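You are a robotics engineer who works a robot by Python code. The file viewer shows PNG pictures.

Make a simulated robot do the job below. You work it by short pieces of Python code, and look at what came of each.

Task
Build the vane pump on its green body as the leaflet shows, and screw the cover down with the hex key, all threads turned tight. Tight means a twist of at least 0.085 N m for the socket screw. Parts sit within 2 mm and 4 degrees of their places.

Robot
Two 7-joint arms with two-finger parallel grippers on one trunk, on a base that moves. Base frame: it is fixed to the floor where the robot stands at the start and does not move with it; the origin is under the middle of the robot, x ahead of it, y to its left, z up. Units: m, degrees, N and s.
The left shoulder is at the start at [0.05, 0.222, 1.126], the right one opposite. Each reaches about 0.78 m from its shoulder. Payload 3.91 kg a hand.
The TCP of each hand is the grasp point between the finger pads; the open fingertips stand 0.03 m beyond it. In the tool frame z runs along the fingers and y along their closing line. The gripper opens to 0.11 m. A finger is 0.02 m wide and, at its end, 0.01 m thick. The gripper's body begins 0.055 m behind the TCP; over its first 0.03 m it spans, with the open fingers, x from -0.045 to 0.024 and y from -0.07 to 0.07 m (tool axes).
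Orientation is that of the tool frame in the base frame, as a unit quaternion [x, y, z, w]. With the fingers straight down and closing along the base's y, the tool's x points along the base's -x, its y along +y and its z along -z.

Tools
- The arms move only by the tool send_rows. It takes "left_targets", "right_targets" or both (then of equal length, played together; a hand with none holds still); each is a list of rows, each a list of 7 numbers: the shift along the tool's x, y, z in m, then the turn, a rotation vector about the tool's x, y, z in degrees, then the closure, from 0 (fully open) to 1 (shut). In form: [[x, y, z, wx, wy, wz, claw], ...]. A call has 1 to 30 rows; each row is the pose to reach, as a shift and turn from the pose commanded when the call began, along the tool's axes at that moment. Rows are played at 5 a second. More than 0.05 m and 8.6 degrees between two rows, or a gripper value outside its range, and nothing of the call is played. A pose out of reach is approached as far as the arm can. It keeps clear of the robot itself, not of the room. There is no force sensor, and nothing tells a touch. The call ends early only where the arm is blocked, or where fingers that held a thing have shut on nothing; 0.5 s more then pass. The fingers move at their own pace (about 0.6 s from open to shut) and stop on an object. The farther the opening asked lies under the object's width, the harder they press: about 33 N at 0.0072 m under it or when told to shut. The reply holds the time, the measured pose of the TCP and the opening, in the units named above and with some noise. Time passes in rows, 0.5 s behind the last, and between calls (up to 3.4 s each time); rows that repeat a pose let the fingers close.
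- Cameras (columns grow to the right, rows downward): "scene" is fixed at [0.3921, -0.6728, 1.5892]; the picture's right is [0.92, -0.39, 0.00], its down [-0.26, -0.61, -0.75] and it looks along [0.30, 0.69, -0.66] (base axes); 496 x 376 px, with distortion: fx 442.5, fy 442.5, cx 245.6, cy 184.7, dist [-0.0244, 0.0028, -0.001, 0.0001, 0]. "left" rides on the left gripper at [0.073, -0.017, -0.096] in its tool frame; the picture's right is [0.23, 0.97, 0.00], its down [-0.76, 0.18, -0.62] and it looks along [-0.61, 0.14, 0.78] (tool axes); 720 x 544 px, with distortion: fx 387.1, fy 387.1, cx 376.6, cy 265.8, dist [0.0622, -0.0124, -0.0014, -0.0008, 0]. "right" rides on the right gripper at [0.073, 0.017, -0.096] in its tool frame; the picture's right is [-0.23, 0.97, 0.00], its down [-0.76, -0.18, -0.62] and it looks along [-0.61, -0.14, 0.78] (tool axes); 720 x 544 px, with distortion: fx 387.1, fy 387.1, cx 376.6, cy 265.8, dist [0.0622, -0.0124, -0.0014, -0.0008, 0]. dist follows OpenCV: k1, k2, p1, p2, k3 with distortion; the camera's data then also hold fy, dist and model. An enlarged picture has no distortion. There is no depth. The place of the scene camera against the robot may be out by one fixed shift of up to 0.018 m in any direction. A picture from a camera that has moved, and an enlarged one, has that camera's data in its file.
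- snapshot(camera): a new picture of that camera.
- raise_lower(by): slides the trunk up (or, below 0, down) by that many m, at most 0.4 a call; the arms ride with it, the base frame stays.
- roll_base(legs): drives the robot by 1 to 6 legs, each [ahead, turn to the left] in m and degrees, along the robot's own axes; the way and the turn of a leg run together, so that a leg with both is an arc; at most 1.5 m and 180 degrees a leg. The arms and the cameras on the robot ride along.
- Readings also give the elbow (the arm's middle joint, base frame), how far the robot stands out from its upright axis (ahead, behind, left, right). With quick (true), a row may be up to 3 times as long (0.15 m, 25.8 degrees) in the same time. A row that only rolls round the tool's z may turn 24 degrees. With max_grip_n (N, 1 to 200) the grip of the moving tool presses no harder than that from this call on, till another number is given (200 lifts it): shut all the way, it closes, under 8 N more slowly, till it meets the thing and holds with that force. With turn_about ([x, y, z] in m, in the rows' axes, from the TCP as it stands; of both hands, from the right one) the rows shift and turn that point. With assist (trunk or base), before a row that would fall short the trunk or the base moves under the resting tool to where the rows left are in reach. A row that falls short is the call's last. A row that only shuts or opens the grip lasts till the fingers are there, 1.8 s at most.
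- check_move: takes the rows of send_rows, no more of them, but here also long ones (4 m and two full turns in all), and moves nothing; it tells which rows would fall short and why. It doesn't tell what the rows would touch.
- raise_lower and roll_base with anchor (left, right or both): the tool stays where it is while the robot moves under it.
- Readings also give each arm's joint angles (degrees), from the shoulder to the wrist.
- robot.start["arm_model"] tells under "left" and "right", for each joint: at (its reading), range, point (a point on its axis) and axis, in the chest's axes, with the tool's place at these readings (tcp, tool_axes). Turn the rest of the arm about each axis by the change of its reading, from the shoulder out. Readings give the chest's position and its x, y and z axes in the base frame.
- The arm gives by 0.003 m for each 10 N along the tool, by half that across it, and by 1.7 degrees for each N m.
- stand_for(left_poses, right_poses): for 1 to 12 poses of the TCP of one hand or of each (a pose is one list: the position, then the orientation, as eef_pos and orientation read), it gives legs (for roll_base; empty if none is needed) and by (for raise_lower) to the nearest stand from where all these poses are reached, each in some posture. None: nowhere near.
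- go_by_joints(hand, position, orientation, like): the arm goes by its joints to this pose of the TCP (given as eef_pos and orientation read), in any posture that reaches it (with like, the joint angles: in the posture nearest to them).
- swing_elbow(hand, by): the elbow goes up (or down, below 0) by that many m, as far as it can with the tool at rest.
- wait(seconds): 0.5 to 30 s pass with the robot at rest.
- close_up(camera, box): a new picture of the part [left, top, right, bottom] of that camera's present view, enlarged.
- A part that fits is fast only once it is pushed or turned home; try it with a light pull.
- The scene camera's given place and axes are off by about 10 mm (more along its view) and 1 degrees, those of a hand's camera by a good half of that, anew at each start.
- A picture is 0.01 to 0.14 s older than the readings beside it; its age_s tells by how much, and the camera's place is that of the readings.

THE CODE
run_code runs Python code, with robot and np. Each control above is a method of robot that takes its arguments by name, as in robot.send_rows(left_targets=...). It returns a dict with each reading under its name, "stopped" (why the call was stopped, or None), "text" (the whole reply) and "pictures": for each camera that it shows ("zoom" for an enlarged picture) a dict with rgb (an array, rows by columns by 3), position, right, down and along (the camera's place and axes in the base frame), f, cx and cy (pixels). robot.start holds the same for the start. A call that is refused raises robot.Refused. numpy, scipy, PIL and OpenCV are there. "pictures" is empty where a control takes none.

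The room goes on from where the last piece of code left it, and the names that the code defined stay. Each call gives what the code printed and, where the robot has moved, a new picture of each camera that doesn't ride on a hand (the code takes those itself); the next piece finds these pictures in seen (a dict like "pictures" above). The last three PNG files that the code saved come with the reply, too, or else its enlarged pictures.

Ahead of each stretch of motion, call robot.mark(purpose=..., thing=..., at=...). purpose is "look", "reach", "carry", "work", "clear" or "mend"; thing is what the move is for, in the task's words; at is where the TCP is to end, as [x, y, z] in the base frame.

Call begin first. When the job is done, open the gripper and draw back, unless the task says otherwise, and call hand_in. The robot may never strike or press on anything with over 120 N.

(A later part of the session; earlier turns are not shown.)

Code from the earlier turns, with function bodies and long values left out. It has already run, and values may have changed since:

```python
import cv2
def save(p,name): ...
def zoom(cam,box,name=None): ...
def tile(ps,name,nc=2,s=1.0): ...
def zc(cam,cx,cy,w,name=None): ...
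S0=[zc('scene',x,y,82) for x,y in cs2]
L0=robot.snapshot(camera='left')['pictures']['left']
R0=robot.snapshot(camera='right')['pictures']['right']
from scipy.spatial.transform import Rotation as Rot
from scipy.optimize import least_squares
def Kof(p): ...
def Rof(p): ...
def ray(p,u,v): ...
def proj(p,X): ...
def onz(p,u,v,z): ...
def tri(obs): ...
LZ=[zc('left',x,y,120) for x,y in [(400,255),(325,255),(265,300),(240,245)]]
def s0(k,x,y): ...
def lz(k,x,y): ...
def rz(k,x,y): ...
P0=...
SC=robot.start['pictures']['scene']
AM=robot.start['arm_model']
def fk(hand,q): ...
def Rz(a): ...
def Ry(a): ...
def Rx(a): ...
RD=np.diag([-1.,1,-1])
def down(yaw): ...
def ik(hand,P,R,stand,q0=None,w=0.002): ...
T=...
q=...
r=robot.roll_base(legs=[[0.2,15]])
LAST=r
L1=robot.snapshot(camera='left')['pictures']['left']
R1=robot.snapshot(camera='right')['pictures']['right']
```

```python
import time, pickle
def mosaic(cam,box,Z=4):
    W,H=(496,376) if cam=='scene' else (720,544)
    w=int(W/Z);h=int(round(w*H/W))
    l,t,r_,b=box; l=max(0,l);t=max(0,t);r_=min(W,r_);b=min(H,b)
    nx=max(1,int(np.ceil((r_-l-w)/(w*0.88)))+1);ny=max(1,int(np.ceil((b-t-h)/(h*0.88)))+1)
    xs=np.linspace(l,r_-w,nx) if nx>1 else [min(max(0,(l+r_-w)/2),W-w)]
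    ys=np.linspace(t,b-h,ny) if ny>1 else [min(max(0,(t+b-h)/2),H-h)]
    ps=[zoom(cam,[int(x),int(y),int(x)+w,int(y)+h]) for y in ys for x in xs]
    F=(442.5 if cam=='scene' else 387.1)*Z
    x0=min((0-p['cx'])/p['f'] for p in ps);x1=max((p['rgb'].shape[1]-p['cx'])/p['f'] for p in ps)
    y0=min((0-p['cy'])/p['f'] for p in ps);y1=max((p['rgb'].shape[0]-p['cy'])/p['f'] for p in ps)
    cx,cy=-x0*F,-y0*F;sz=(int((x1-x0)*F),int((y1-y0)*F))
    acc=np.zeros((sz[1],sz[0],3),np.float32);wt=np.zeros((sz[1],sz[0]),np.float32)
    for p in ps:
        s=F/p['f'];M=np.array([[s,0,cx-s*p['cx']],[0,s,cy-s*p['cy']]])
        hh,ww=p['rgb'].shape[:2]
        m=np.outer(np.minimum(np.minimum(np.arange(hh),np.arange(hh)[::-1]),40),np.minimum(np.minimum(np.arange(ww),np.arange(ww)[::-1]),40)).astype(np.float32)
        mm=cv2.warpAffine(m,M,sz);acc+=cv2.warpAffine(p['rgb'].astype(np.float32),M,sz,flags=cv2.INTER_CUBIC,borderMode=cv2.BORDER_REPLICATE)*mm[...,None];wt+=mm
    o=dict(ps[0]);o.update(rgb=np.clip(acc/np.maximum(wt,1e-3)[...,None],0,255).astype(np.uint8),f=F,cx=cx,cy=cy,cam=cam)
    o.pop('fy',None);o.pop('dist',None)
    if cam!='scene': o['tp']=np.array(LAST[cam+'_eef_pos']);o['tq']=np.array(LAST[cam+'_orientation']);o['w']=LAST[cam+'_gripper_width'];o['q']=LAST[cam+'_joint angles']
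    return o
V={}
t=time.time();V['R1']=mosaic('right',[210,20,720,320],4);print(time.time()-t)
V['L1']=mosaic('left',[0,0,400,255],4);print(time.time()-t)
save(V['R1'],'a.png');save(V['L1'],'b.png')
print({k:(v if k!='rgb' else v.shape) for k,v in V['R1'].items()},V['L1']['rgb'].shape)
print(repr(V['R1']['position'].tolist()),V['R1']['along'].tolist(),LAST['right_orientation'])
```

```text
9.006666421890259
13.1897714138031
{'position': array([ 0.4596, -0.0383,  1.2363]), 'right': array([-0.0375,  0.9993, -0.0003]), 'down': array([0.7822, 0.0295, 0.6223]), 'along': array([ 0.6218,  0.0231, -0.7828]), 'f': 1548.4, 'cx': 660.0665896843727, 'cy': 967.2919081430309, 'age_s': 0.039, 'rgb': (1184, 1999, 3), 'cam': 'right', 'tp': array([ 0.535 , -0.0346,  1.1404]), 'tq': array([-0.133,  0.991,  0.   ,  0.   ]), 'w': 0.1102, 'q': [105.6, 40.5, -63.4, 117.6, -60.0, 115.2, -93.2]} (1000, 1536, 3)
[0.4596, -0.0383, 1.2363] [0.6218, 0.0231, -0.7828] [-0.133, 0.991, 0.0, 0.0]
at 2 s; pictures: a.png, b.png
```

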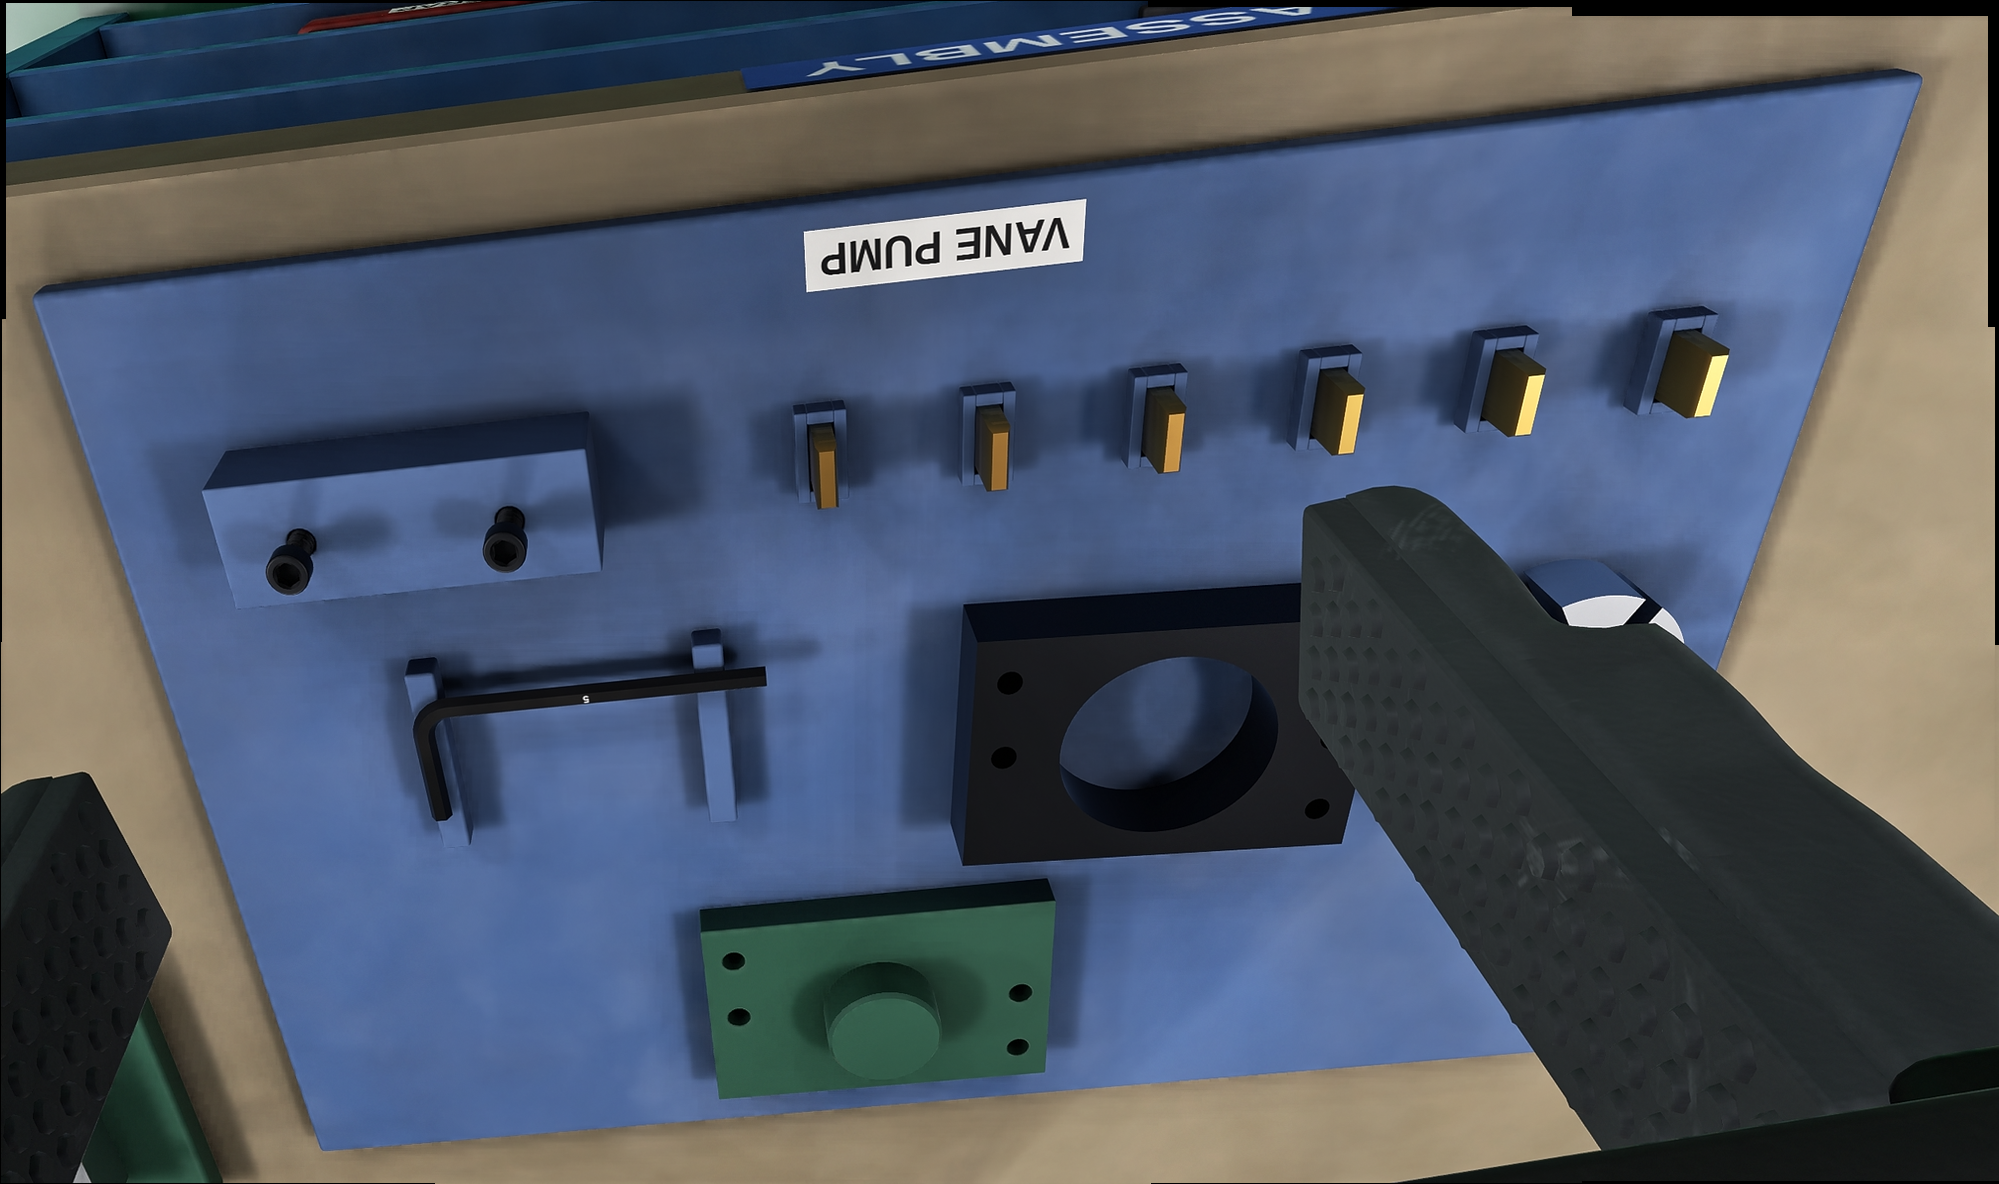

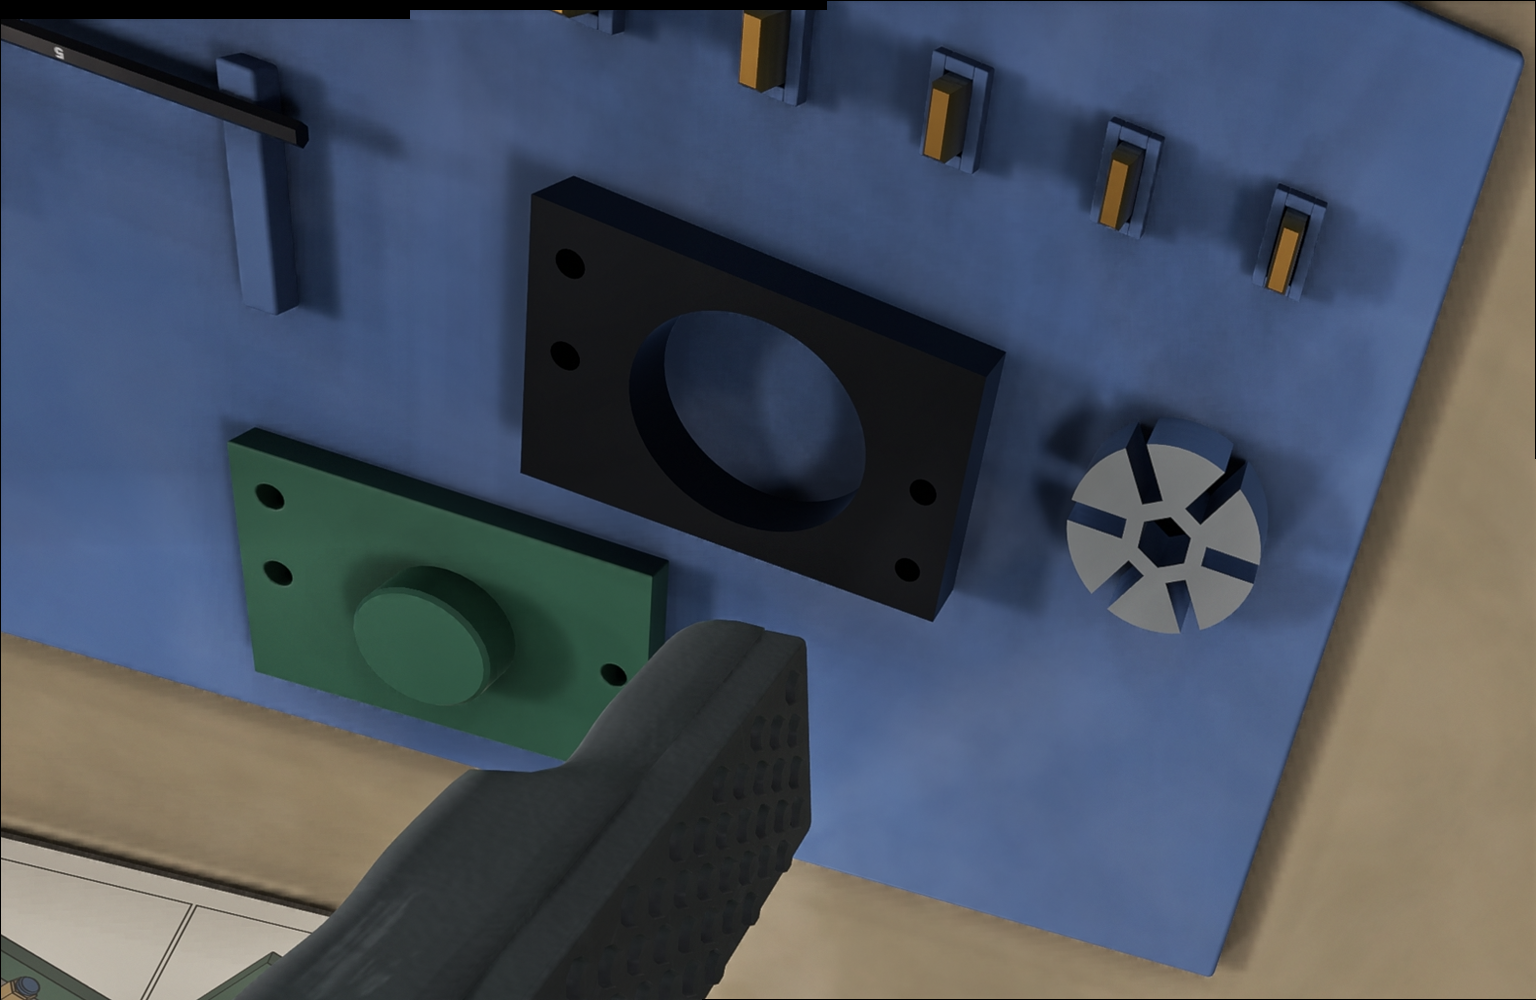

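```python
from scipy.spatial.transform import Slerp
MNT={}
for h,sg in (('left',-1),('right',1)):
    pass
def tool_meas(h,r=None):
    r=r or LAST; return np.array(r[h+'_eef_pos'],float),Rot.from_quat(r[h+'_orientation']).as_matrix()
for h,p,rr in (('left',L0,robot.start),('left',L1,LAST),('right',R0,robot.start),('right',R1,LAST)):
    P,R=tool_meas(h,rr);print(h,R.T@(p['position']-P),(Rof(p)@R).ravel(),p['position'])
CLAW={'left':0.,'right':0.}
def claw(w): return float(np.clip(1-w/0.11,0,1))
def cur(h): return tool_meas(h)
def path(h,wps,vmax=0.04,wmax=8.0,n=None,blend=0.03,ease=True):
    # wps: list of (P,R,claw); smooth path with rounded corners
    P0,R0_=cur(h);Ps=[P0]+[np.array(w[0],float) for w in wps];Rs=[R0_]+[w[1] for w in wps]
    cl=[CLAW[h]]
    for w in wps: cl.append(cl[-1] if len(w)<3 or w[2] is None else w[2])
    seg=[max(np.linalg.norm(Ps[i+1]-Ps[i])/(wps[i][3] if len(wps[i])>3 else vmax),np.degrees(Rot.from_matrix(Rs[i].T@Rs[i+1]).magnitude())/wmax,0.05) for i in range(len(wps))]
    T=np.r_[0,np.cumsum(seg)];sl=Slerp(T,Rot.from_matrix(np.array(Rs)));Ps=np.array(Ps)
    N=n or max(1,int(np.ceil(T[-1]+(1 if ease and T[-1]>1.5 else 0))))
    st=np.ones(N)
    if ease and N>2: st[0]=st[-1]=0.5
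    ts=np.cumsum(st)/st.sum()*T[-1];out=[]
    pos=lambda t:np.array([np.interp(t,T,Ps[:,k]) for k in range(3)])
    for t in ts:
        t=min(t,T[-1]);d=min(0.6,t,T[-1]-t) if blend else 0
        out.append(((pos(t-d)+pos(t)+pos(t+d))/3,sl(t).as_matrix(),float(np.interp(t,T,cl))))
    return out
def rows(h,poses):
    P0,R0_=cur(h)
    return [[float(x) for x in np.r_[R0_.T@(P-P0),Rot.from_matrix(R0_.T@R).as_rotvec(degrees=True),c]] for P,R,c in poses]
LOG=[]
def show(h):
    P,R=cur(h);print(h,'P',P,'ypr',Rot.from_matrix(R@RD.T).as_euler('zyx',degrees=True).round(2),'w',LAST[h+'_gripper_width'],'q',LAST[h+'_joint angles'])
def play(left=None,right=None,check=False,**kw):
    global LAST
    a={}
    if left: a['left_targets']=rows('left',left)
    if right: a['right_targets']=rows('right',right)
    if check: print(robot.check_move(**a)['text']);return
    r=robot.send_rows(**a,**kw);LAST=r;LOG.append((a,{k:v for k,v in r.items() if k!='pictures'}))
    after()
    print('t',r['time'],'stopped',r['stopped'])
    for h,ps in (('left',left),('right',right)):
        if ps: CLAW[h]=ps[-1][2];show(h);print('   err mm',((cur(h)[0]-ps[-1][0])*1000).round(2))
    return r
def after(): pass
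pr=path('right',[([0.633,0.2,0.99],down(-81.5),claw(0.066))])
pl=path('left',[([0.44,0.47,1.14],down(25)),([0.44,0.47,1.14],down(25))],n=9);pl+= [pl[-1]]*(len(pr)-len(pl))
print(len(pr));play(pl,pr,check=True)
```

```text
left [ 0.0727 -0.0151 -0.0954] [ 0.2277  0.9737  0.0015 -0.7628  0.1793 -0.6212 -0.6052  0.1403  0.7836] [0.316  0.0921 1.2752]
left [ 0.0721 -0.0158 -0.0963] [ 0.228   0.9737 -0.003  -0.7622  0.1767 -0.6228 -0.6059  0.1442  0.7824] [0.4794 0.1982 1.2753]
right [ 0.0734  0.016  -0.096 ] [-0.2239  0.9746 -0.0025 -0.7624 -0.1767 -0.6225 -0.6072 -0.1374  0.7826] [ 0.2344 -0.1311  1.2363]
right [ 0.0737  0.0163 -0.0959] [-0.2273  0.9738  0.0003 -0.7623 -0.1778 -0.6223 -0.6059 -0.1417  0.7828] [ 0.4596 -0.0383  1.2363]
14
every row is in reach
at 2 s; pictures: scene
```

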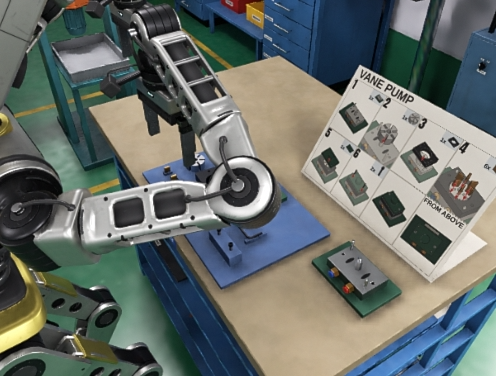

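```python
MS={'left':[],'right':[]};SNAP={'left':L1,'right':R1}
def addms(h,p,rr):
    P,R=tool_meas(h,rr);MS[h].append((R.T@(p['position']-P),Rot.from_matrix(R.T@Rof(p).T)))
for h,p,rr in (('left',L0,robot.start),('left',L1,LAST),('right',R0,robot.start),('right',R1,LAST)): addms(h,p,rr)
def setmount():
    for h in MS: MNT[h]=(np.mean([m[0] for m in MS[h]],0),Rot.concatenate([m[1] for m in MS[h]]).mean().as_matrix())
FREEZE=False
def after():
    for h in MS:
        SNAP[h]=robot.snapshot(camera=h)['pictures'][h];SNAP[h]['cam']=h;addms(h,SNAP[h],LAST)
    if not FREEZE: setmount()
def tool_of(p,h=None):
    h=h or p['cam'];Rc=Rot.from_matrix(Rof(p).T).as_matrix();R=Rc@MNT[h][1].T;return np.array(p['position'])-R@MNT[h][0],R
def cur(h): return tool_of(SNAP[h],h)
setmount()
pr=path('right',[([0.633,0.2,0.99],down(-81.5),claw(0.066))])
pl=path('left',[([0.44,0.47,1.14],down(25))],n=8);pl+= [pl[-1]]*(len(pr)-len(pl))
robot.mark(purpose='reach',thing='rotor',at=[0.633,0.2,0.99])
play(pl,pr)
V['R2']=mosaic('right',[130,0,680,340],3);save(V['R2'],'a.png');save(SNAP['right'],'b.png');print(V['R2']['rgb'].shape)
```

```text
t 5.4 stopped None
left P [0.441  0.4692 1.1415] ypr [25.07 -0.14  0.1 ] w 0.11 q [136.4, 72.0, -104.2, 104.5, -67.9, 115.1, -134.4]
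   err mm [ 0.97 -0.81  1.46]
right P [0.6328 0.2001 0.9913] ypr [-81.4   -0.06  -0.07] w 0.0651 q [102.7, 0.7, -97.5, 70.4, -75.6, 87.5, -14.9]
   err mm [-0.19  0.08  1.25]
(1006, 1619, 3)
at 5 s; pictures: scene, a.png, b.png
```

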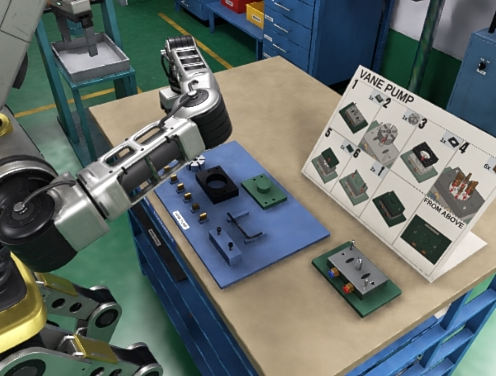

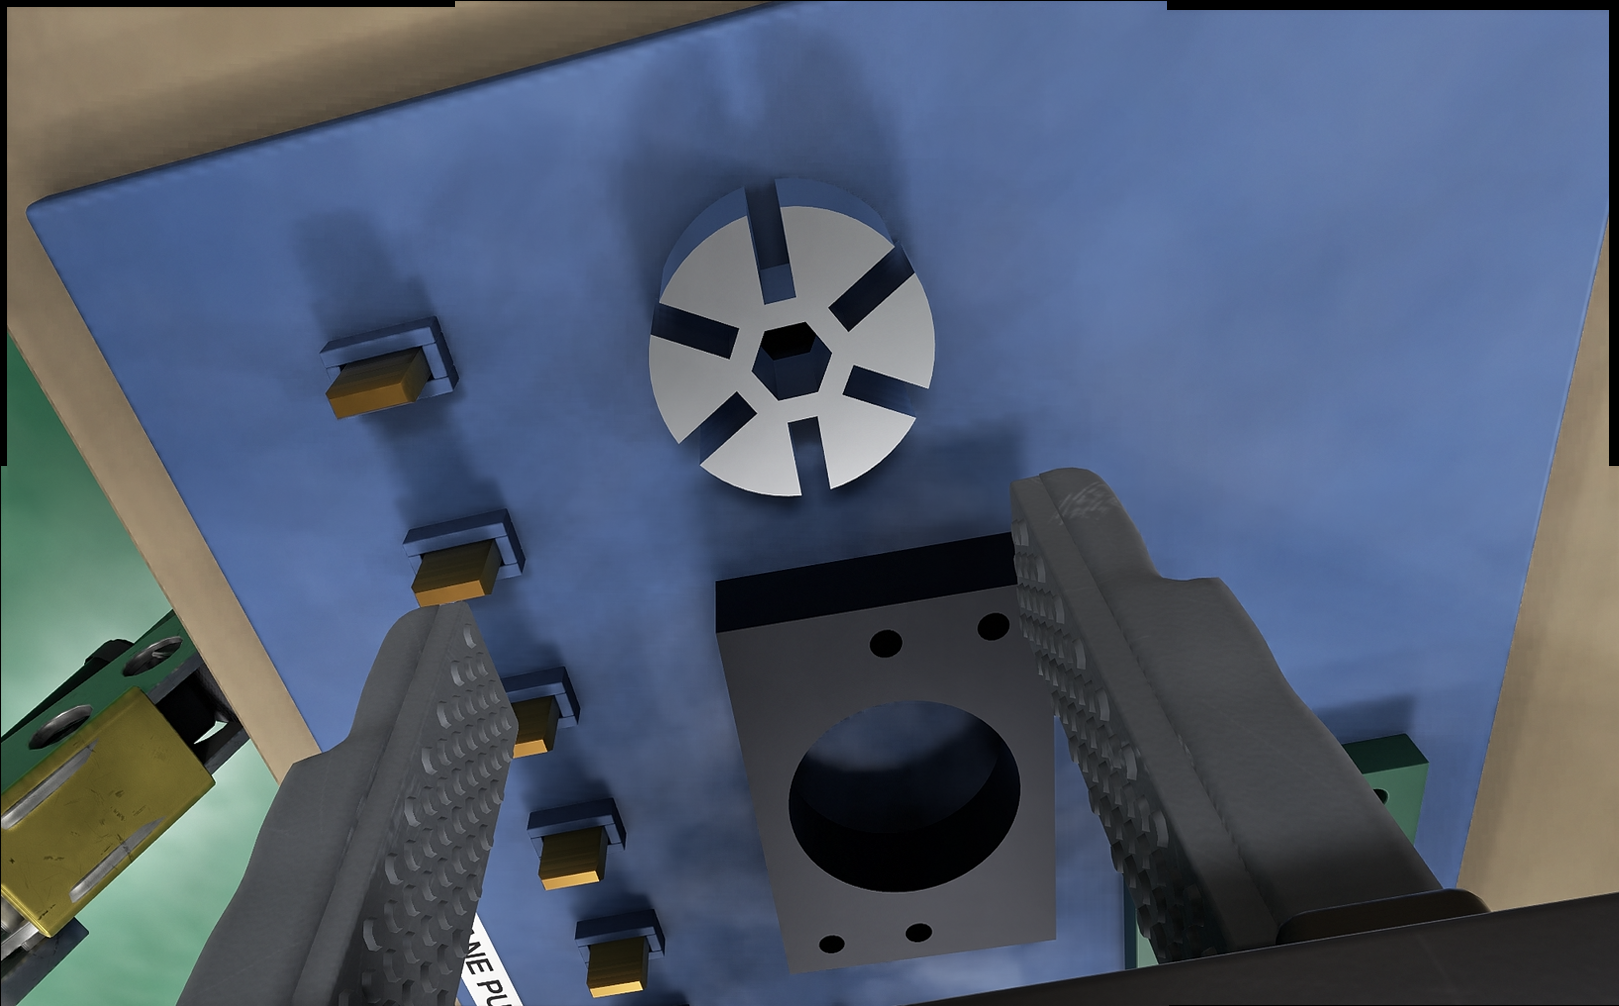

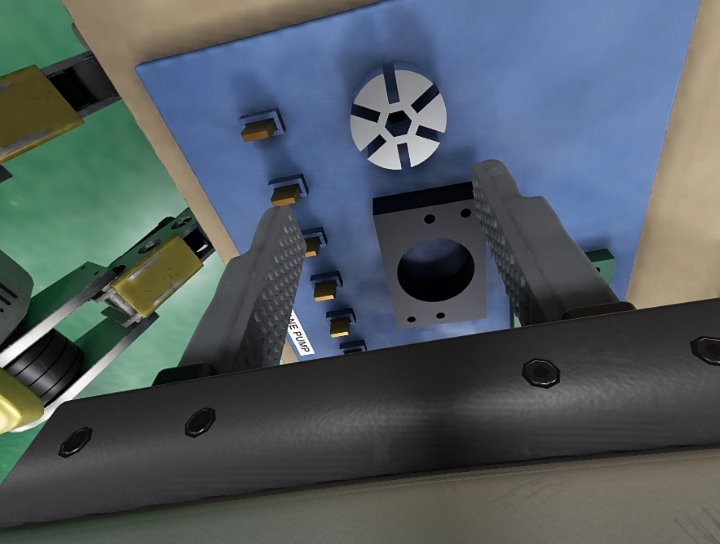

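```python
from scipy.ndimage import map_coordinates,gaussian_filter
def gray(p):
    if '_g' not in p: p['_g']=gaussian_filter(p['rgb'].astype(np.float32),(0.8,0.8,0))
    return p['_g']
def samp(p,xy):
    g=gray(p);return np.stack([map_coordinates(g[...,c],[xy[...,1],xy[...,0]],order=1,mode='nearest') for c in range(3)],-1)
def hole(p,u,v,r=25):
    g=gray(p).sum(2);u0,v0=int(round(u)),int(round(v));l,t=max(0,u0-r),max(0,v0-r);c=g[t:v0+r+1,l:u0+r+1]
    bg=np.median(np.r_[c[0],c[-1],c[:,0],c[:,-1]]);fg=np.median(g[v0-2:v0+3,u0-2:u0+3])
    cu=cv2.resize(c,None,fx=4,fy=4,interpolation=cv2.INTER_LINEAR)
    n,lab=cv2.connectedComponents((cu<(bg+fg)/2).astype(np.uint8));m=(lab==lab[(v0-t)*4+2,(u0-l)*4+2]).astype(np.uint8)
    ct=max(cv2.findContours(m,cv2.RETR_EXTERNAL,cv2.CHAIN_APPROX_NONE)[0],key=len);e=cv2.fitEllipse(ct)
    x,y=l+(e[0][0]+.5)/4-.5,t+(e[0][1]+.5)/4-.5
    if np.hypot(x-u,y-v)>max(2.5,r/8): print('hole far',u,v,x,y);return u,v
    return x,y
OBS=[]  # (view id, cam, picture, point, u, v, sigma px)
def ob(vid,cam,p,d,sig=1.2,r=25):
    for k,(u,v) in d.items():
        s=sig
        if k[:2] in('rh','ch','bh'): u,v=hole(p,u,v,r);s=sig*0.6
        OBS.append((vid,cam,p,k,u,v,s))
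for k,os_ in P0.items():
    if k in('v6','v1','keyend','knob'): continue
    for p,u,v in os_:
        vid,cam=('S','scene') if any(p is x for x in S0) else (('L0','left') if any(p is x for x in LZ) else ('R0','right'))
        ob(vid,cam,p,{k:(u,v)},r=14 if cam=='scene' else 22)
ob('R1','right',V['R1'],dict(rh4=(1009,683),rh3=(1003,757),rh1=(1317,808),rc_nn=(977,641),rc_nn_b=(964,604),rc_pn=(963,865),rc_pp=(1341,843),ch4=(733,961),ch3=(738,1017),ch2=(1020,992),ch1=(1017,1046),scrA=(505,551),scrB=(288,575)),r=20)
ob('L1','left',V['L1'],dict(rh4=(570,263),rh3=(565,355),rh2=(922,492),rh1=(907,569),rc_nn=(532,194),rc_nn_b=(574,176),rc_np=(987,377),rc_np_b=(1005,352),rc_pp=(933,621),rc_pn=(521,472),ch4=(269,496),ch3=(278,573),ch2=(613,674),rotor=(1164,542)),r=20)
ob('R2','right',V['R2'],dict(rh2=(885,643),rh1=(993,626),rh4=(831,944),rh3=(918,932),rc_np=(716,633),rc_np_b=(716,582),rc_nn=(790,974),rc_pn=(1056,939),rotor=(792,361)),r=22)
LEVEL=[['rh1','rh2','rh3','rh4','rc_nn','rc_np','rc_pn','rc_pp'],['ch1','ch2','ch3','ch4'],['rc_nn_b','rc_np_b']]
CAL={c:np.zeros(6) for c in('scene','left','right')};PT={};VN={}
EXTRA=[]
def BA(verbose=True,vs=(0.00008,0.01)):
    cams=list(CAL);pts=sorted({o[3] for o in OBS});vids=sorted({o[0] for o in OBS if o[1]!='scene'})
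    for k in pts:
        if k not in PT:
            oo=[(cal(o[2],o[1]),o[4],o[5]) for o in OBS if o[3]==k]
            PT[k]=tri(oo)[0] if len(oo)>1 else onz(*oo[0],0.89)
    x0=np.r_[np.concatenate([CAL[c] for c in cams]),np.concatenate([PT[k] for k in pts]),np.zeros(6*len(vids))]
    ci=np.array([cams.index(o[1]) for o in OBS]);pi=np.array([pts.index(o[3]) for o in OBS]);vi=np.array([vids.index(o[0]) if o[0] in vids else len(vids) for o in OBS])
    Cp=np.array([o[2]['position'] for o in OBS]);CR=Rot.from_matrix(np.array([Rof(o[2]).T for o in OBS]))
    nn=[];
    for o in OBS:
        d=Rof(o[2])@ray(o[2],o[4],o[5])[1];nn.append(d[:2]/d[2])
    nn=np.array(nn);wt=np.array([o[2]['f']/o[6] for o in OBS])
    def f(x):
        C=x[:18].reshape(3,6);X=x[18:18+3*len(pts)].reshape(-1,3);N=np.vstack([x[18+3*len(pts):].reshape(-1,6),np.zeros(6)])
        D=C[ci]+N[vi]
        c=Rot.from_rotvec(D[:,3:]).inv().apply(CR.inv().apply(X[pi]-Cp)-D[:,:3])
        r=[((c[:,:2]/c[:,2:]-nn)*wt[:,None]).ravel()]
        r.append((C/np.array([[.012]*3+[.017]*3,[.005]*3+[.009]*3,[.005]*3+[.009]*3])).ravel())
        r.append((N[:-1]/np.array([vs[0]]*3+[np.radians(vs[1])]*3)).ravel())
        for g in LEVEL:
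            z=np.array([X[pts.index(k),2] for k in g if k in pts]);r.append((z-z.mean())/0.00005)
        for e in EXTRA: r.append(np.atleast_1d(e(dict(zip(cams,C)),dict(zip(pts,X)))))
        return np.concatenate(r)
    s=least_squares(f,x0,x_scale=0.001,loss='soft_l1',f_scale=2)
    cov=np.linalg.pinv(s.jac.T@s.jac);sd=np.sqrt(np.diag(cov))
    for i,c in enumerate(cams):
        CAL[c]=s.x[6*i:6*i+6];print(c,(CAL[c][:3]*1000).round(2),np.degrees(CAL[c][3:]).round(3),'sd',(sd[6*i:6*i+3]*1000).round(2),np.degrees(sd[6*i+3:6*i+6]).round(3))
    for i,k in enumerate(pts):
        PT[k]=s.x[18+3*i:21+3*i]
        if verbose is True or (verbose and k.startswith(verbose)): print(k,PT[k],(sd[18+3*i:21+3*i]*1000).round(2))
    for i,k in enumerate(vids): VN[k]=s.x[18+3*len(pts)+6*i:][:6]
    e=s.fun[:2*len(OBS)].reshape(-1,2);print('rms',np.sqrt((e**2).mean()),[(o[0],o[3],x.round(1).tolist()) for o,x in zip(OBS,e) if abs(x).max()>2.2])
def cal(p,cam=None):
    cam=cam or p['cam'];gray(p);o=dict(p);R=Rot.from_matrix(Rof(p).T).as_matrix();o['position']=np.array(p['position'])+R@CAL[cam][:3]
    R=R@Rot.from_rotvec(CAL[cam][3:]).as_matrix();o['right'],o['down'],o['along']=R.T;return o
BA()
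```

```text
scene [10.4   7.85 -3.36] [0.245 0.318 0.161] sd [2.66 4.04 3.4 ] [0.17  0.143 0.144]
left [-0.3  -3.45 -4.57] [-0.206  0.042  0.184] sd [0.92 2.37 2.86] [0.094 0.106 0.085]
right [-3.22  1.17  1.71] [0.347 0.227 0.444] sd [0.57 2.32 2.86] [0.133 0.079 0.071]
ch1 [0.7776 0.0843 0.8694] [0.46 0.36 3.75]
ch2 [0.7558 0.0813 0.8694] [0.4  0.32 3.75]
ch3 [ 0.7677 -0.0041  0.8694] [0.46 0.37 3.75]
ch4 [ 0.7459 -0.0072  0.8694] [0.43 0.36 3.75]
rc_nn [0.6345 0.0469 0.8801] [0.34 0.29 3.69]
rc_nn_b [0.6346 0.047  0.8583] [0.4  0.29 3.7 ]
rc_np [0.6242 0.1504 0.8801] [0.33 0.28 3.69]
rc_np_b [0.6242 0.1503 0.8583] [0.36 0.31 3.7 ]
rc_pn [0.7022 0.0537 0.8801] [0.37 0.34 3.69]
rc_pp [0.6918 0.1571 0.8801] [0.37 0.34 3.69]
rh1 [0.6809 0.147  0.8801] [0.27 0.26 3.69]
rh2 [0.6589 0.1449 0.8801] [0.29 0.26 3.69]
rh3 [0.6675 0.0591 0.8801] [0.32 0.28 3.69]
rh4 [0.6455 0.0569 0.8801] [0.31 0.27 3.69]
rotor [0.6423 0.2042 0.8798] [0.33 0.26 3.71]
scrA [ 0.6049 -0.0693  0.9022] [0.51 0.35 3.71]
scrB [ 0.6121 -0.1189  0.9017] [0.54 0.38 3.72]
rms 0.330571172580856 []
at 5 s; pictures: none, as the robot has not moved
```

```python
def intool(p,cam=None):
    cam=cam or p['cam'];P,R=tool_of(p,cam);o=cal(p,cam)
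    o['position']=R.T@(o['position']-P)
    for k in('right','down','along'): o[k]=R.T@o[k]
    return o
def onplane(p,u,v,ax,val):
    o,d=ray(p,u,v);return o+d*(val-o[ax])/d[ax]
a=intool(V['R1']);b=intool(V['R2'])
print(a['position'],MNT['right'][0])
for p,uv,y in [(a,(1303,508),.0551),(a,(1299,705),.0551),(a,(88,772),-.0551),(a,(172,933),-.0551),(b,(1011,483),.0326),(b,(466,600),-.0326),(b,(520,722),-.0326)]: print(onplane(p,*uv,1,y))
F1=mosaic('right',[230,190,350,280],6);F2=mosaic('right',[450,145,570,235],6)
tile([F1,F2],'a.png')
print(F1['rgb'].shape,F2['rgb'].shape)
```

```text
[ 0.0719  0.0126 -0.0957] [ 0.0731  0.0162 -0.0963]
[0.0102 0.0551 0.0308]
[-0.009   0.0551  0.0307]
[ 0.0113 -0.0551  0.029 ]
[-0.0076 -0.0551  0.0285]
[0.0109 0.0326 0.0293]
[ 0.012  -0.0326  0.0278]
[-0.007  -0.0326  0.0286]
(543, 717, 3) (542, 715, 3)
at 5 s; pictures: a.png
```

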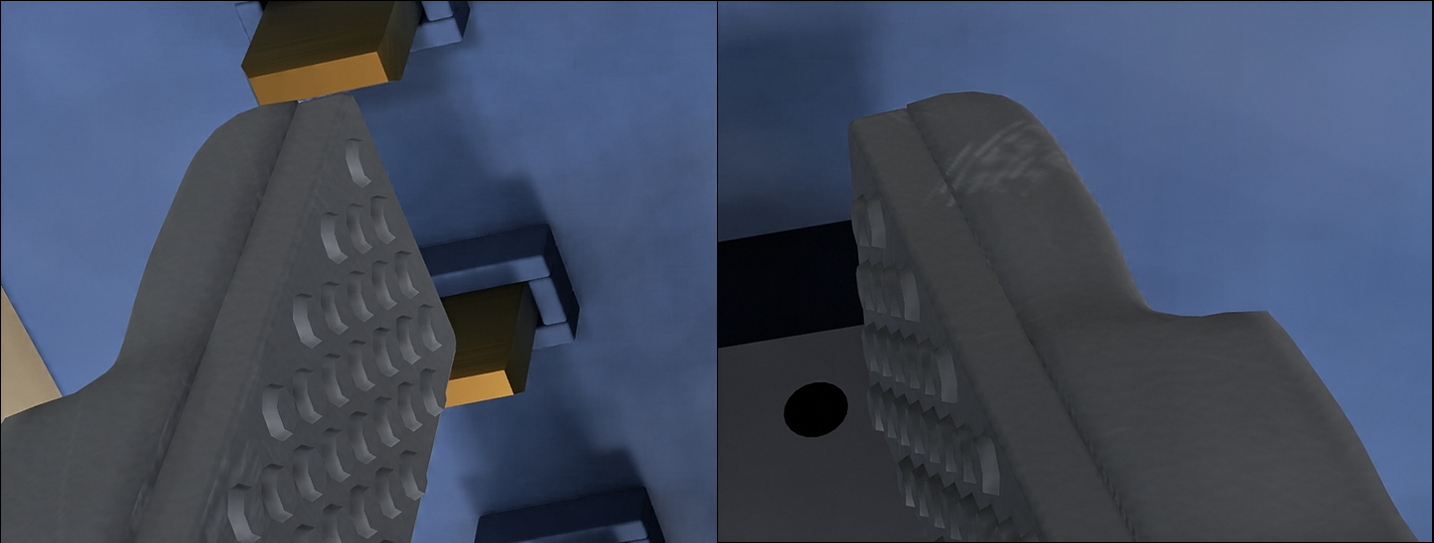

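```python
MNT['right']=(np.array([0.0732,0.0168,-0.096]),MNT['right'][1]);MNT['left']=(np.array([0.073,-0.0165,-0.096]),MNT['left'][1]);FREEZE=True
EXTRA=[lambda C,X:((MNT['right'][0]+MNT['right'][1]@C['right'][:3])[2]+0.0974)/0.0003]
BA(('ro','rc_nn'))
def ortho(p,c,size=(0.06,0.06),res=1e-4,yaw=0,ex=None,ey=None,gain=1.0,grid=0.005):
    # picture right = ex, up = ey ; centre c
    ex=Rz(yaw)[:,0] if ex is None else np.array(ex,float);ey=Rz(yaw)[:,1] if ey is None else np.array(ey,float)
    W,H=int(round(size[0]/res)),int(round(size[1]/res));u,v=np.meshgrid(np.arange(W)-W//2,np.arange(H)-H//2)
    X=np.array(c)+u[...,None]*res*ex-v[...,None]*res*ey
    if p.get('dist') is not None: uv=proj(p,X.reshape(-1,3)).reshape(H,W,2)
    else:
        cc=(X-p['position'])@Rof(p).T;uv=cc[...,:2]/cc[...,2:]*p['f']+[p['cx'],p['cy']]
    im=cv2.remap(p['rgb'],uv[...,0].astype(np.float32),uv[...,1].astype(np.float32),cv2.INTER_CUBIC)
    if gain!=1: im=(255*(im/255.)**(1/gain)).astype(np.uint8)
    if grid:
        g=int(round(grid/res))
        for i in range(W//2%g,W,g):
            for j in range(H//2%g,H,g): cv2.circle(im,(i,j),1,(255,0,0),-1)
        cv2.drawMarker(im,(W//2,H//2),(0,255,0),cv2.MARKER_CROSS,14,1)
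    return im
def edgefit(p,curve,x0,rng=0.0008,n=41,it=4,fs=0.00008,pr=True):
    # curve(x)-> (points Nx3, normals Nx3); find strongest colour edge along the normals
    x=np.array(x0,float);ps=p if isinstance(p,list) else [p]
    for k in range(it):
        X,Nn=curve(x);s=np.linspace(-rng,rng,n);Es=[];ws=[]
        for q in ps:
            uv=proj(q,(X[:,None]+Nn[:,None]*s[None,:,None]).reshape(-1,3)).reshape(len(X),n,2)
            g=np.linalg.norm(np.gradient(np.sqrt(samp(q,uv)+4),axis=1),axis=2);m=g.max(1,keepdims=True);j=g.argmax(1)
            w=np.clip(g-0.7*m,0,None)*(abs(np.arange(n)[None]-j[:,None])<n//5);d=(w*s).sum(1)/(w.sum(1)+1e-9)
            Es.append(X+Nn*d[:,None]);ws.append(np.clip(m[:,0]/np.percentile(m,60),0,1)**2)
        def f(y):
            Y,M=curve(y);return np.concatenate([((E-Y)*M).sum(1)*w for E,w in zip(Es,ws)])
        so=least_squares(f,x,loss='cauchy',f_scale=fs,x_scale='jac',gtol=1e-15);x=so.x;rng=max(rng*0.7,0.0004)
    if pr: print('fit',np.array2string(x,precision=5),'med res mm',np.median(abs(so.fun)).round(6)*1000)
    return x
def circ(z,a0=0,a1=360,r=None):
    a=np.radians(np.linspace(a0,a1,120));N=np.c_[np.cos(a),np.sin(a),0*a]
    return lambda x:(np.array([x[0],x[1],z])+N*(r or x[2]),N)
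def segs(S,z,k=10):
    # S(x)-> list of 2D segments in the part frame; x[:3]=cx,cy,yaw
    def cv(x):
        R=Rz(x[2]);X=[];N=[]
        for a,b in S(x):
            a=np.r_[a,0][:3];b=np.r_[b,0][:3];t=np.linspace(.12,.88,k)[:,None];d=(b-a)/np.linalg.norm(b-a)
            X.append(a+t*(b-a));N.append(np.tile([d[1],-d[0],0],(k,1)))
        return np.vstack(X)@R.T+[x[0],x[1],z],np.vstack(N)@R.T
    return cv
def rotS(af,sw,ri,ro):
    o=[]
    for i in range(6):
        R=Rz(60*i)[:2,:2];e=af/2*np.tan(np.pi/6);a=np.sqrt(ro**2-sw**2/4)
        for s in [((af/2,-e),(af/2,e)),((ri,-sw/2),(ri,sw/2)),((ri,sw/2),(a,sw/2)),((ri,-sw/2),(a,-sw/2))]: o.append((R@s[0],R@s[1]))
    return o
ZT=PT['rh1'][2];p=cal(V['R2'])
xr=edgefit(p,circ(ZT),[*PT['rotor'][:2],0.025],rng=0.002)
xs=edgefit(p,segs(lambda x:rotS(x[3],x[4],x[5],xr[2]),ZT),[xr[0],xr[1],96,0.012,0.0055,0.01],rng=0.0012)
rc=np.mean([PT['rh%d'%i] for i in(1,2,3,4)],0);d=PT['rc_pn']-PT['rc_nn']+PT['rc_pp']-PT['rc_np'];ryaw=np.degrees(np.arctan2(d[1],d[0]));print(rc,ryaw)
xb=edgefit([p,cal(V['R1']),cal(V['L1'])],circ(ZT),[*rc[:2],0.027],rng=0.003,it=6)
print('bore',Rz(-ryaw)@(np.r_[xb[:2],ZT]-rc))
for k in PT:
    if k[:2] in('rh','rc'): print(k,Rz(-ryaw)@(PT[k]-rc))
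for k in('rh1','rh2'): edgefit(p,circ(ZT),[*PT[k][:2],0.003])
tile([ortho(p,PT['rotor'],yaw=0),ortho(cal(V['L1']),rc,(0.12,0.12),2e-4,yaw=ryaw,gain=1.8)],'a.png')
```

```text
scene [10.39  6.5  -4.57] [0.253 0.318 0.158] sd [2.66 3.21 2.61] [0.17  0.143 0.143]
left [-0.28 -2.24 -6.11] [-0.208  0.039  0.183] sd [0.92 0.91 0.59] [0.094 0.105 0.085]
right [-3.23  2.42  0.15] [0.351 0.227 0.444] sd [0.57 0.43 0.38] [0.133 0.079 0.071]
rc_nn [0.6345 0.0469 0.8821] [0.34 0.29 0.84]
rc_nn_b [0.6346 0.047  0.8603] [0.4  0.29 0.9 ]
rotor [0.6423 0.2042 0.8817] [0.33 0.26 0.95]
rms 0.3303631830377702 []
fit [0.64218 0.20417 0.02516] med res mm 0.014
code15:50: RuntimeWarning: invalid value encountered in sqrt
  R=Rz(60*i)[:2,:2];e=af/2*np.tan(np.pi/6);a=np.sqrt(ro**2-sw**2/4)
fit [ 0.64218  0.2042  97.9665   0.01236  0.0054   0.01066] med res mm 0.025
[0.6632 0.102  0.8821] 5.743964054664675
fit [0.66333 0.10013 0.02611] med res mm 0.047
bore [-0.0001 -0.0018 -0.    ]
rc_nn [-0.0341 -0.052  -0.    ]
rc_nn_b [-0.0339 -0.0519 -0.0218]
rc_np [-0.034   0.0521 -0.    ]
rc_np_b [-0.0339  0.052  -0.0218]
rc_pn [ 0.034  -0.0519 -0.    ]
rc_pp [ 0.034  0.052 -0.   ]
rh1 [ 0.0221  0.0431 -0.    ]
rh2 [ 0.      0.0431 -0.    ]
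rh3 [-0.0001 -0.0431  0.    ]
rh4 [-0.0221 -0.0431  0.    ]
fit [0.68095 0.14698 0.00313] med res mm 0.034999999999999996
fit [0.65895 0.14481 0.00322] med res mm 0.045000000000000005
at 5 s; pictures: a.png
```

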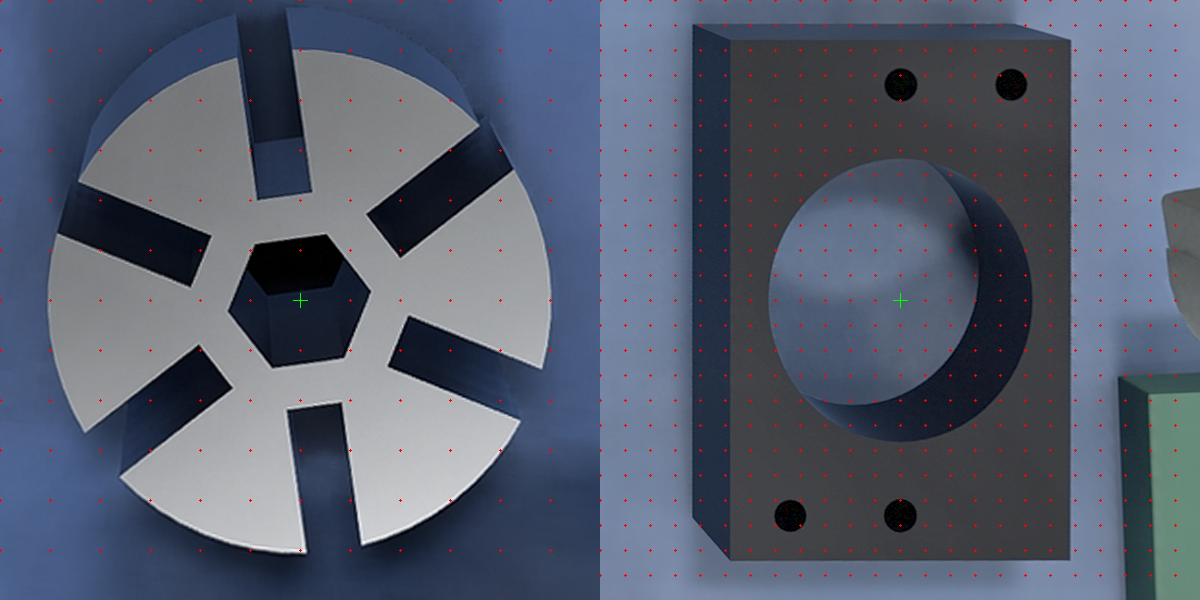

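```python
G=[0.6422,0.2041,0.896]
robot.mark(purpose='reach',thing='rotor',at=G)
ps=path('right',[(G,down(-82),claw(0.062))],vmax=0.03);ps.append((ps[-1][0],ps[-1][1],1.0))
play(right=ps)
V['R3']=mosaic('right',[130,60,680,360],3);save(V['R3'],'a.png');print(V['R3']['rgb'].shape)
```

```text
t 7.8 stopped None
right P [0.641  0.2031 0.8944] ypr [-82.     0.06   0.14] w 0.0493 q [93.1, -0.8, -103.2, 67.5, -82.0, 78.8, -15.7]
   err mm [-1.15 -0.99 -1.58]
(893, 1620, 3)
at 8 s; pictures: scene, a.png
```

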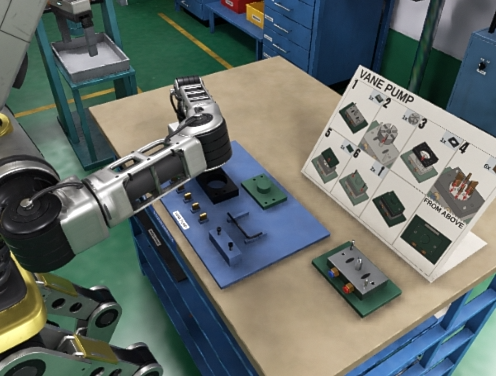

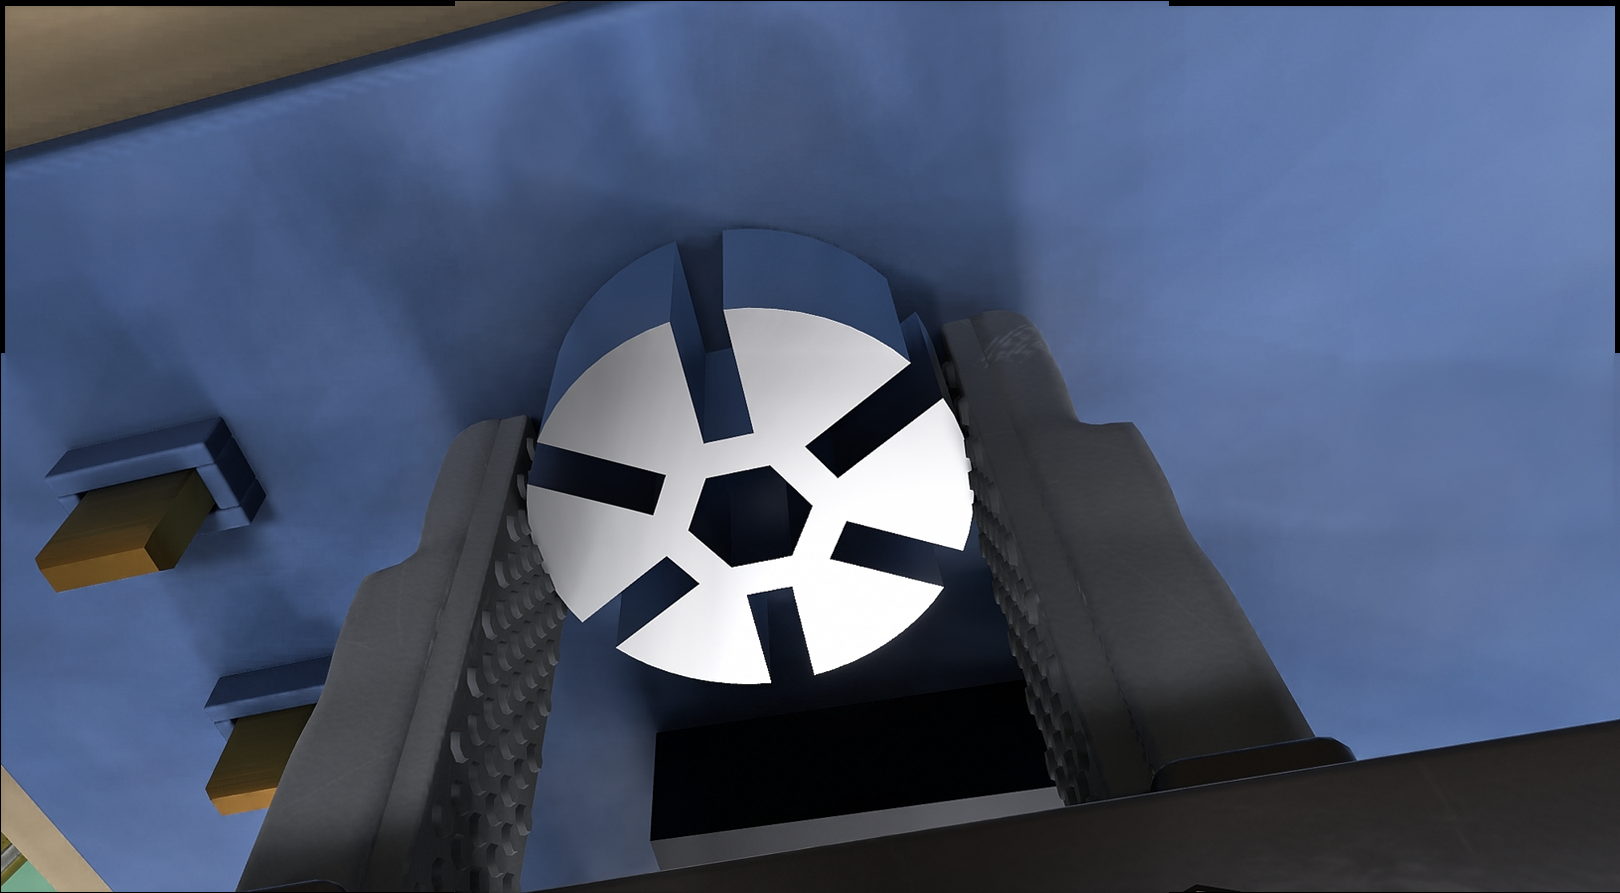

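```python
ob('R3','right',V['R3'],dict(rc_np=(650,841),rc_np_b=(656,733),v1a=(36,561),v1b=(144,544),v1c=(160,571),v1d=(55,592)))
ob('R2','right',V['R2'],dict(v1a=(327,395),v1b=(402,381),v1c=(414,403),v1d=(338,418)))
BA(('v1','rc_np'))
def fit6(p,pts,x0,**k):
    # pts: (X,N) in part frame ; x = position, euler zyx
    X,N=pts
    def cv(x):
        R=Rot.from_euler('zyx',x[3:6],degrees=True).as_matrix();return X@R.T+x[:3],N@R.T
    return edgefit(p,cv,x0,**k)
Xs,Ns=segs(lambda x:rotS(.01235,.0054,.01063,.02512),0)([0,0,0]);Xc,Nc=circ(0)([0,0,.02512]);m=abs((np.degrees(np.arctan2(Xc[:,1],Xc[:,0]))+30)%60-30)>9
ROT=(np.vstack([Xs,Xc[m]]),np.vstack([Ns,Nc[m]]))
x=fit6(cal(V['R3']),ROT,[0.6415,0.2041,0.882,98,0,0],rng=0.0015)
P,R=cur('right');print('in tool',R.T@(x[:3]-P))
print('mount mean',np.mean([m[0] for m in MS['right']],0),[m[0] for m in MS['right']])
V['S1']=mosaic('scene',[305,232,408,322],6);sp=cal(V['S1']);s5=cal(S0[5],'scene')
for z in(0.875,0.885):
    o={n:onz(s5,*s0(5,*uv)[1:],z) for n,uv in dict(c1=(1388,620),c2=(1665,905),c3=(1868,787),h1=(1510,588),h2=(1743,819)).items()};print(z,o,np.linalg.norm(o['h1']-o['h2']),np.linalg.norm(o['c1']-o['c2']),np.linalg.norm(o['c3']-o['c2']))
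tile([V['S1']],'a.png',1,2);tile([ortho(sp,(o['h1']+o['h2'])/2,(0.05,0.05),1e-4)],'b.png',1)
```

```text
scene [ 9.83  4.64 -5.02] [0.177 0.358 0.045] sd [2.66 3.18 2.63] [0.17  0.142 0.134]
left [ 0.42 -2.83 -6.17] [-0.293 -0.037  0.083] sd [0.92 0.89 0.49] [0.088 0.105 0.077]
right [-1.65  2.01 -0.19] [0.204 0.048 0.299] sd [0.52 0.38 0.35] [0.089 0.077 0.067]
rc_np [0.6241 0.1504 0.8824] [0.32 0.3  0.52]
rc_np_b [0.6241 0.1504 0.8606] [0.33 0.34 0.56]
v1a [0.5592 0.2051 0.8817] [0.51 0.45 0.75]
v1b [0.5735 0.2069 0.883 ] [0.47 0.46 0.78]
v1c [0.5744 0.2035 0.8837] [0.65 0.64 1.03]
v1d [0.5603 0.2013 0.8829] [0.5  0.46 0.74]
rms 0.5272602251052153 [('R2', 'v1c', [-2.9, -1.7])]
fit [    0.64152     0.20509     0.89028    96.16439 -1083.77717   -11.53067] med res mm 0.08399999999999999
in tool [0.0019 0.0007 0.0042]
mount mean [ 0.0731  0.0158 -0.0964] [array([ 0.0734,  0.016 , -0.096 ]), array([ 0.0737,  0.0163, -0.0959]), array([ 0.0721,  0.0163, -0.0971]), array([ 0.073 ,  0.0146, -0.0964])]
0.875 {'c1': array([ 0.7909, -0.2105,  0.875 ]), 'c2': array([ 0.8063, -0.3144,  0.875 ]), 'c3': array([ 0.8741, -0.3051,  0.875 ]), 'h1': array([ 0.8266, -0.2139,  0.875 ]), 'h2': array([ 0.8392, -0.3008,  0.875 ])} 0.08774535551930364 0.10511998405899474 0.06849106684586242
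0.885 {'c1': array([ 0.7854, -0.2171,  0.885 ]), 'c2': array([ 0.8006, -0.3196,  0.885 ]), 'c3': array([ 0.8675, -0.3104,  0.885 ]), 'h1': array([ 0.8206, -0.2205,  0.885 ]), 'h2': array([ 0.833 , -0.3061,  0.885 ])} 0.08651646223868305 0.10364775522928057 0.06753183417387336
at 8 s; pictures: a.png, b.png
```

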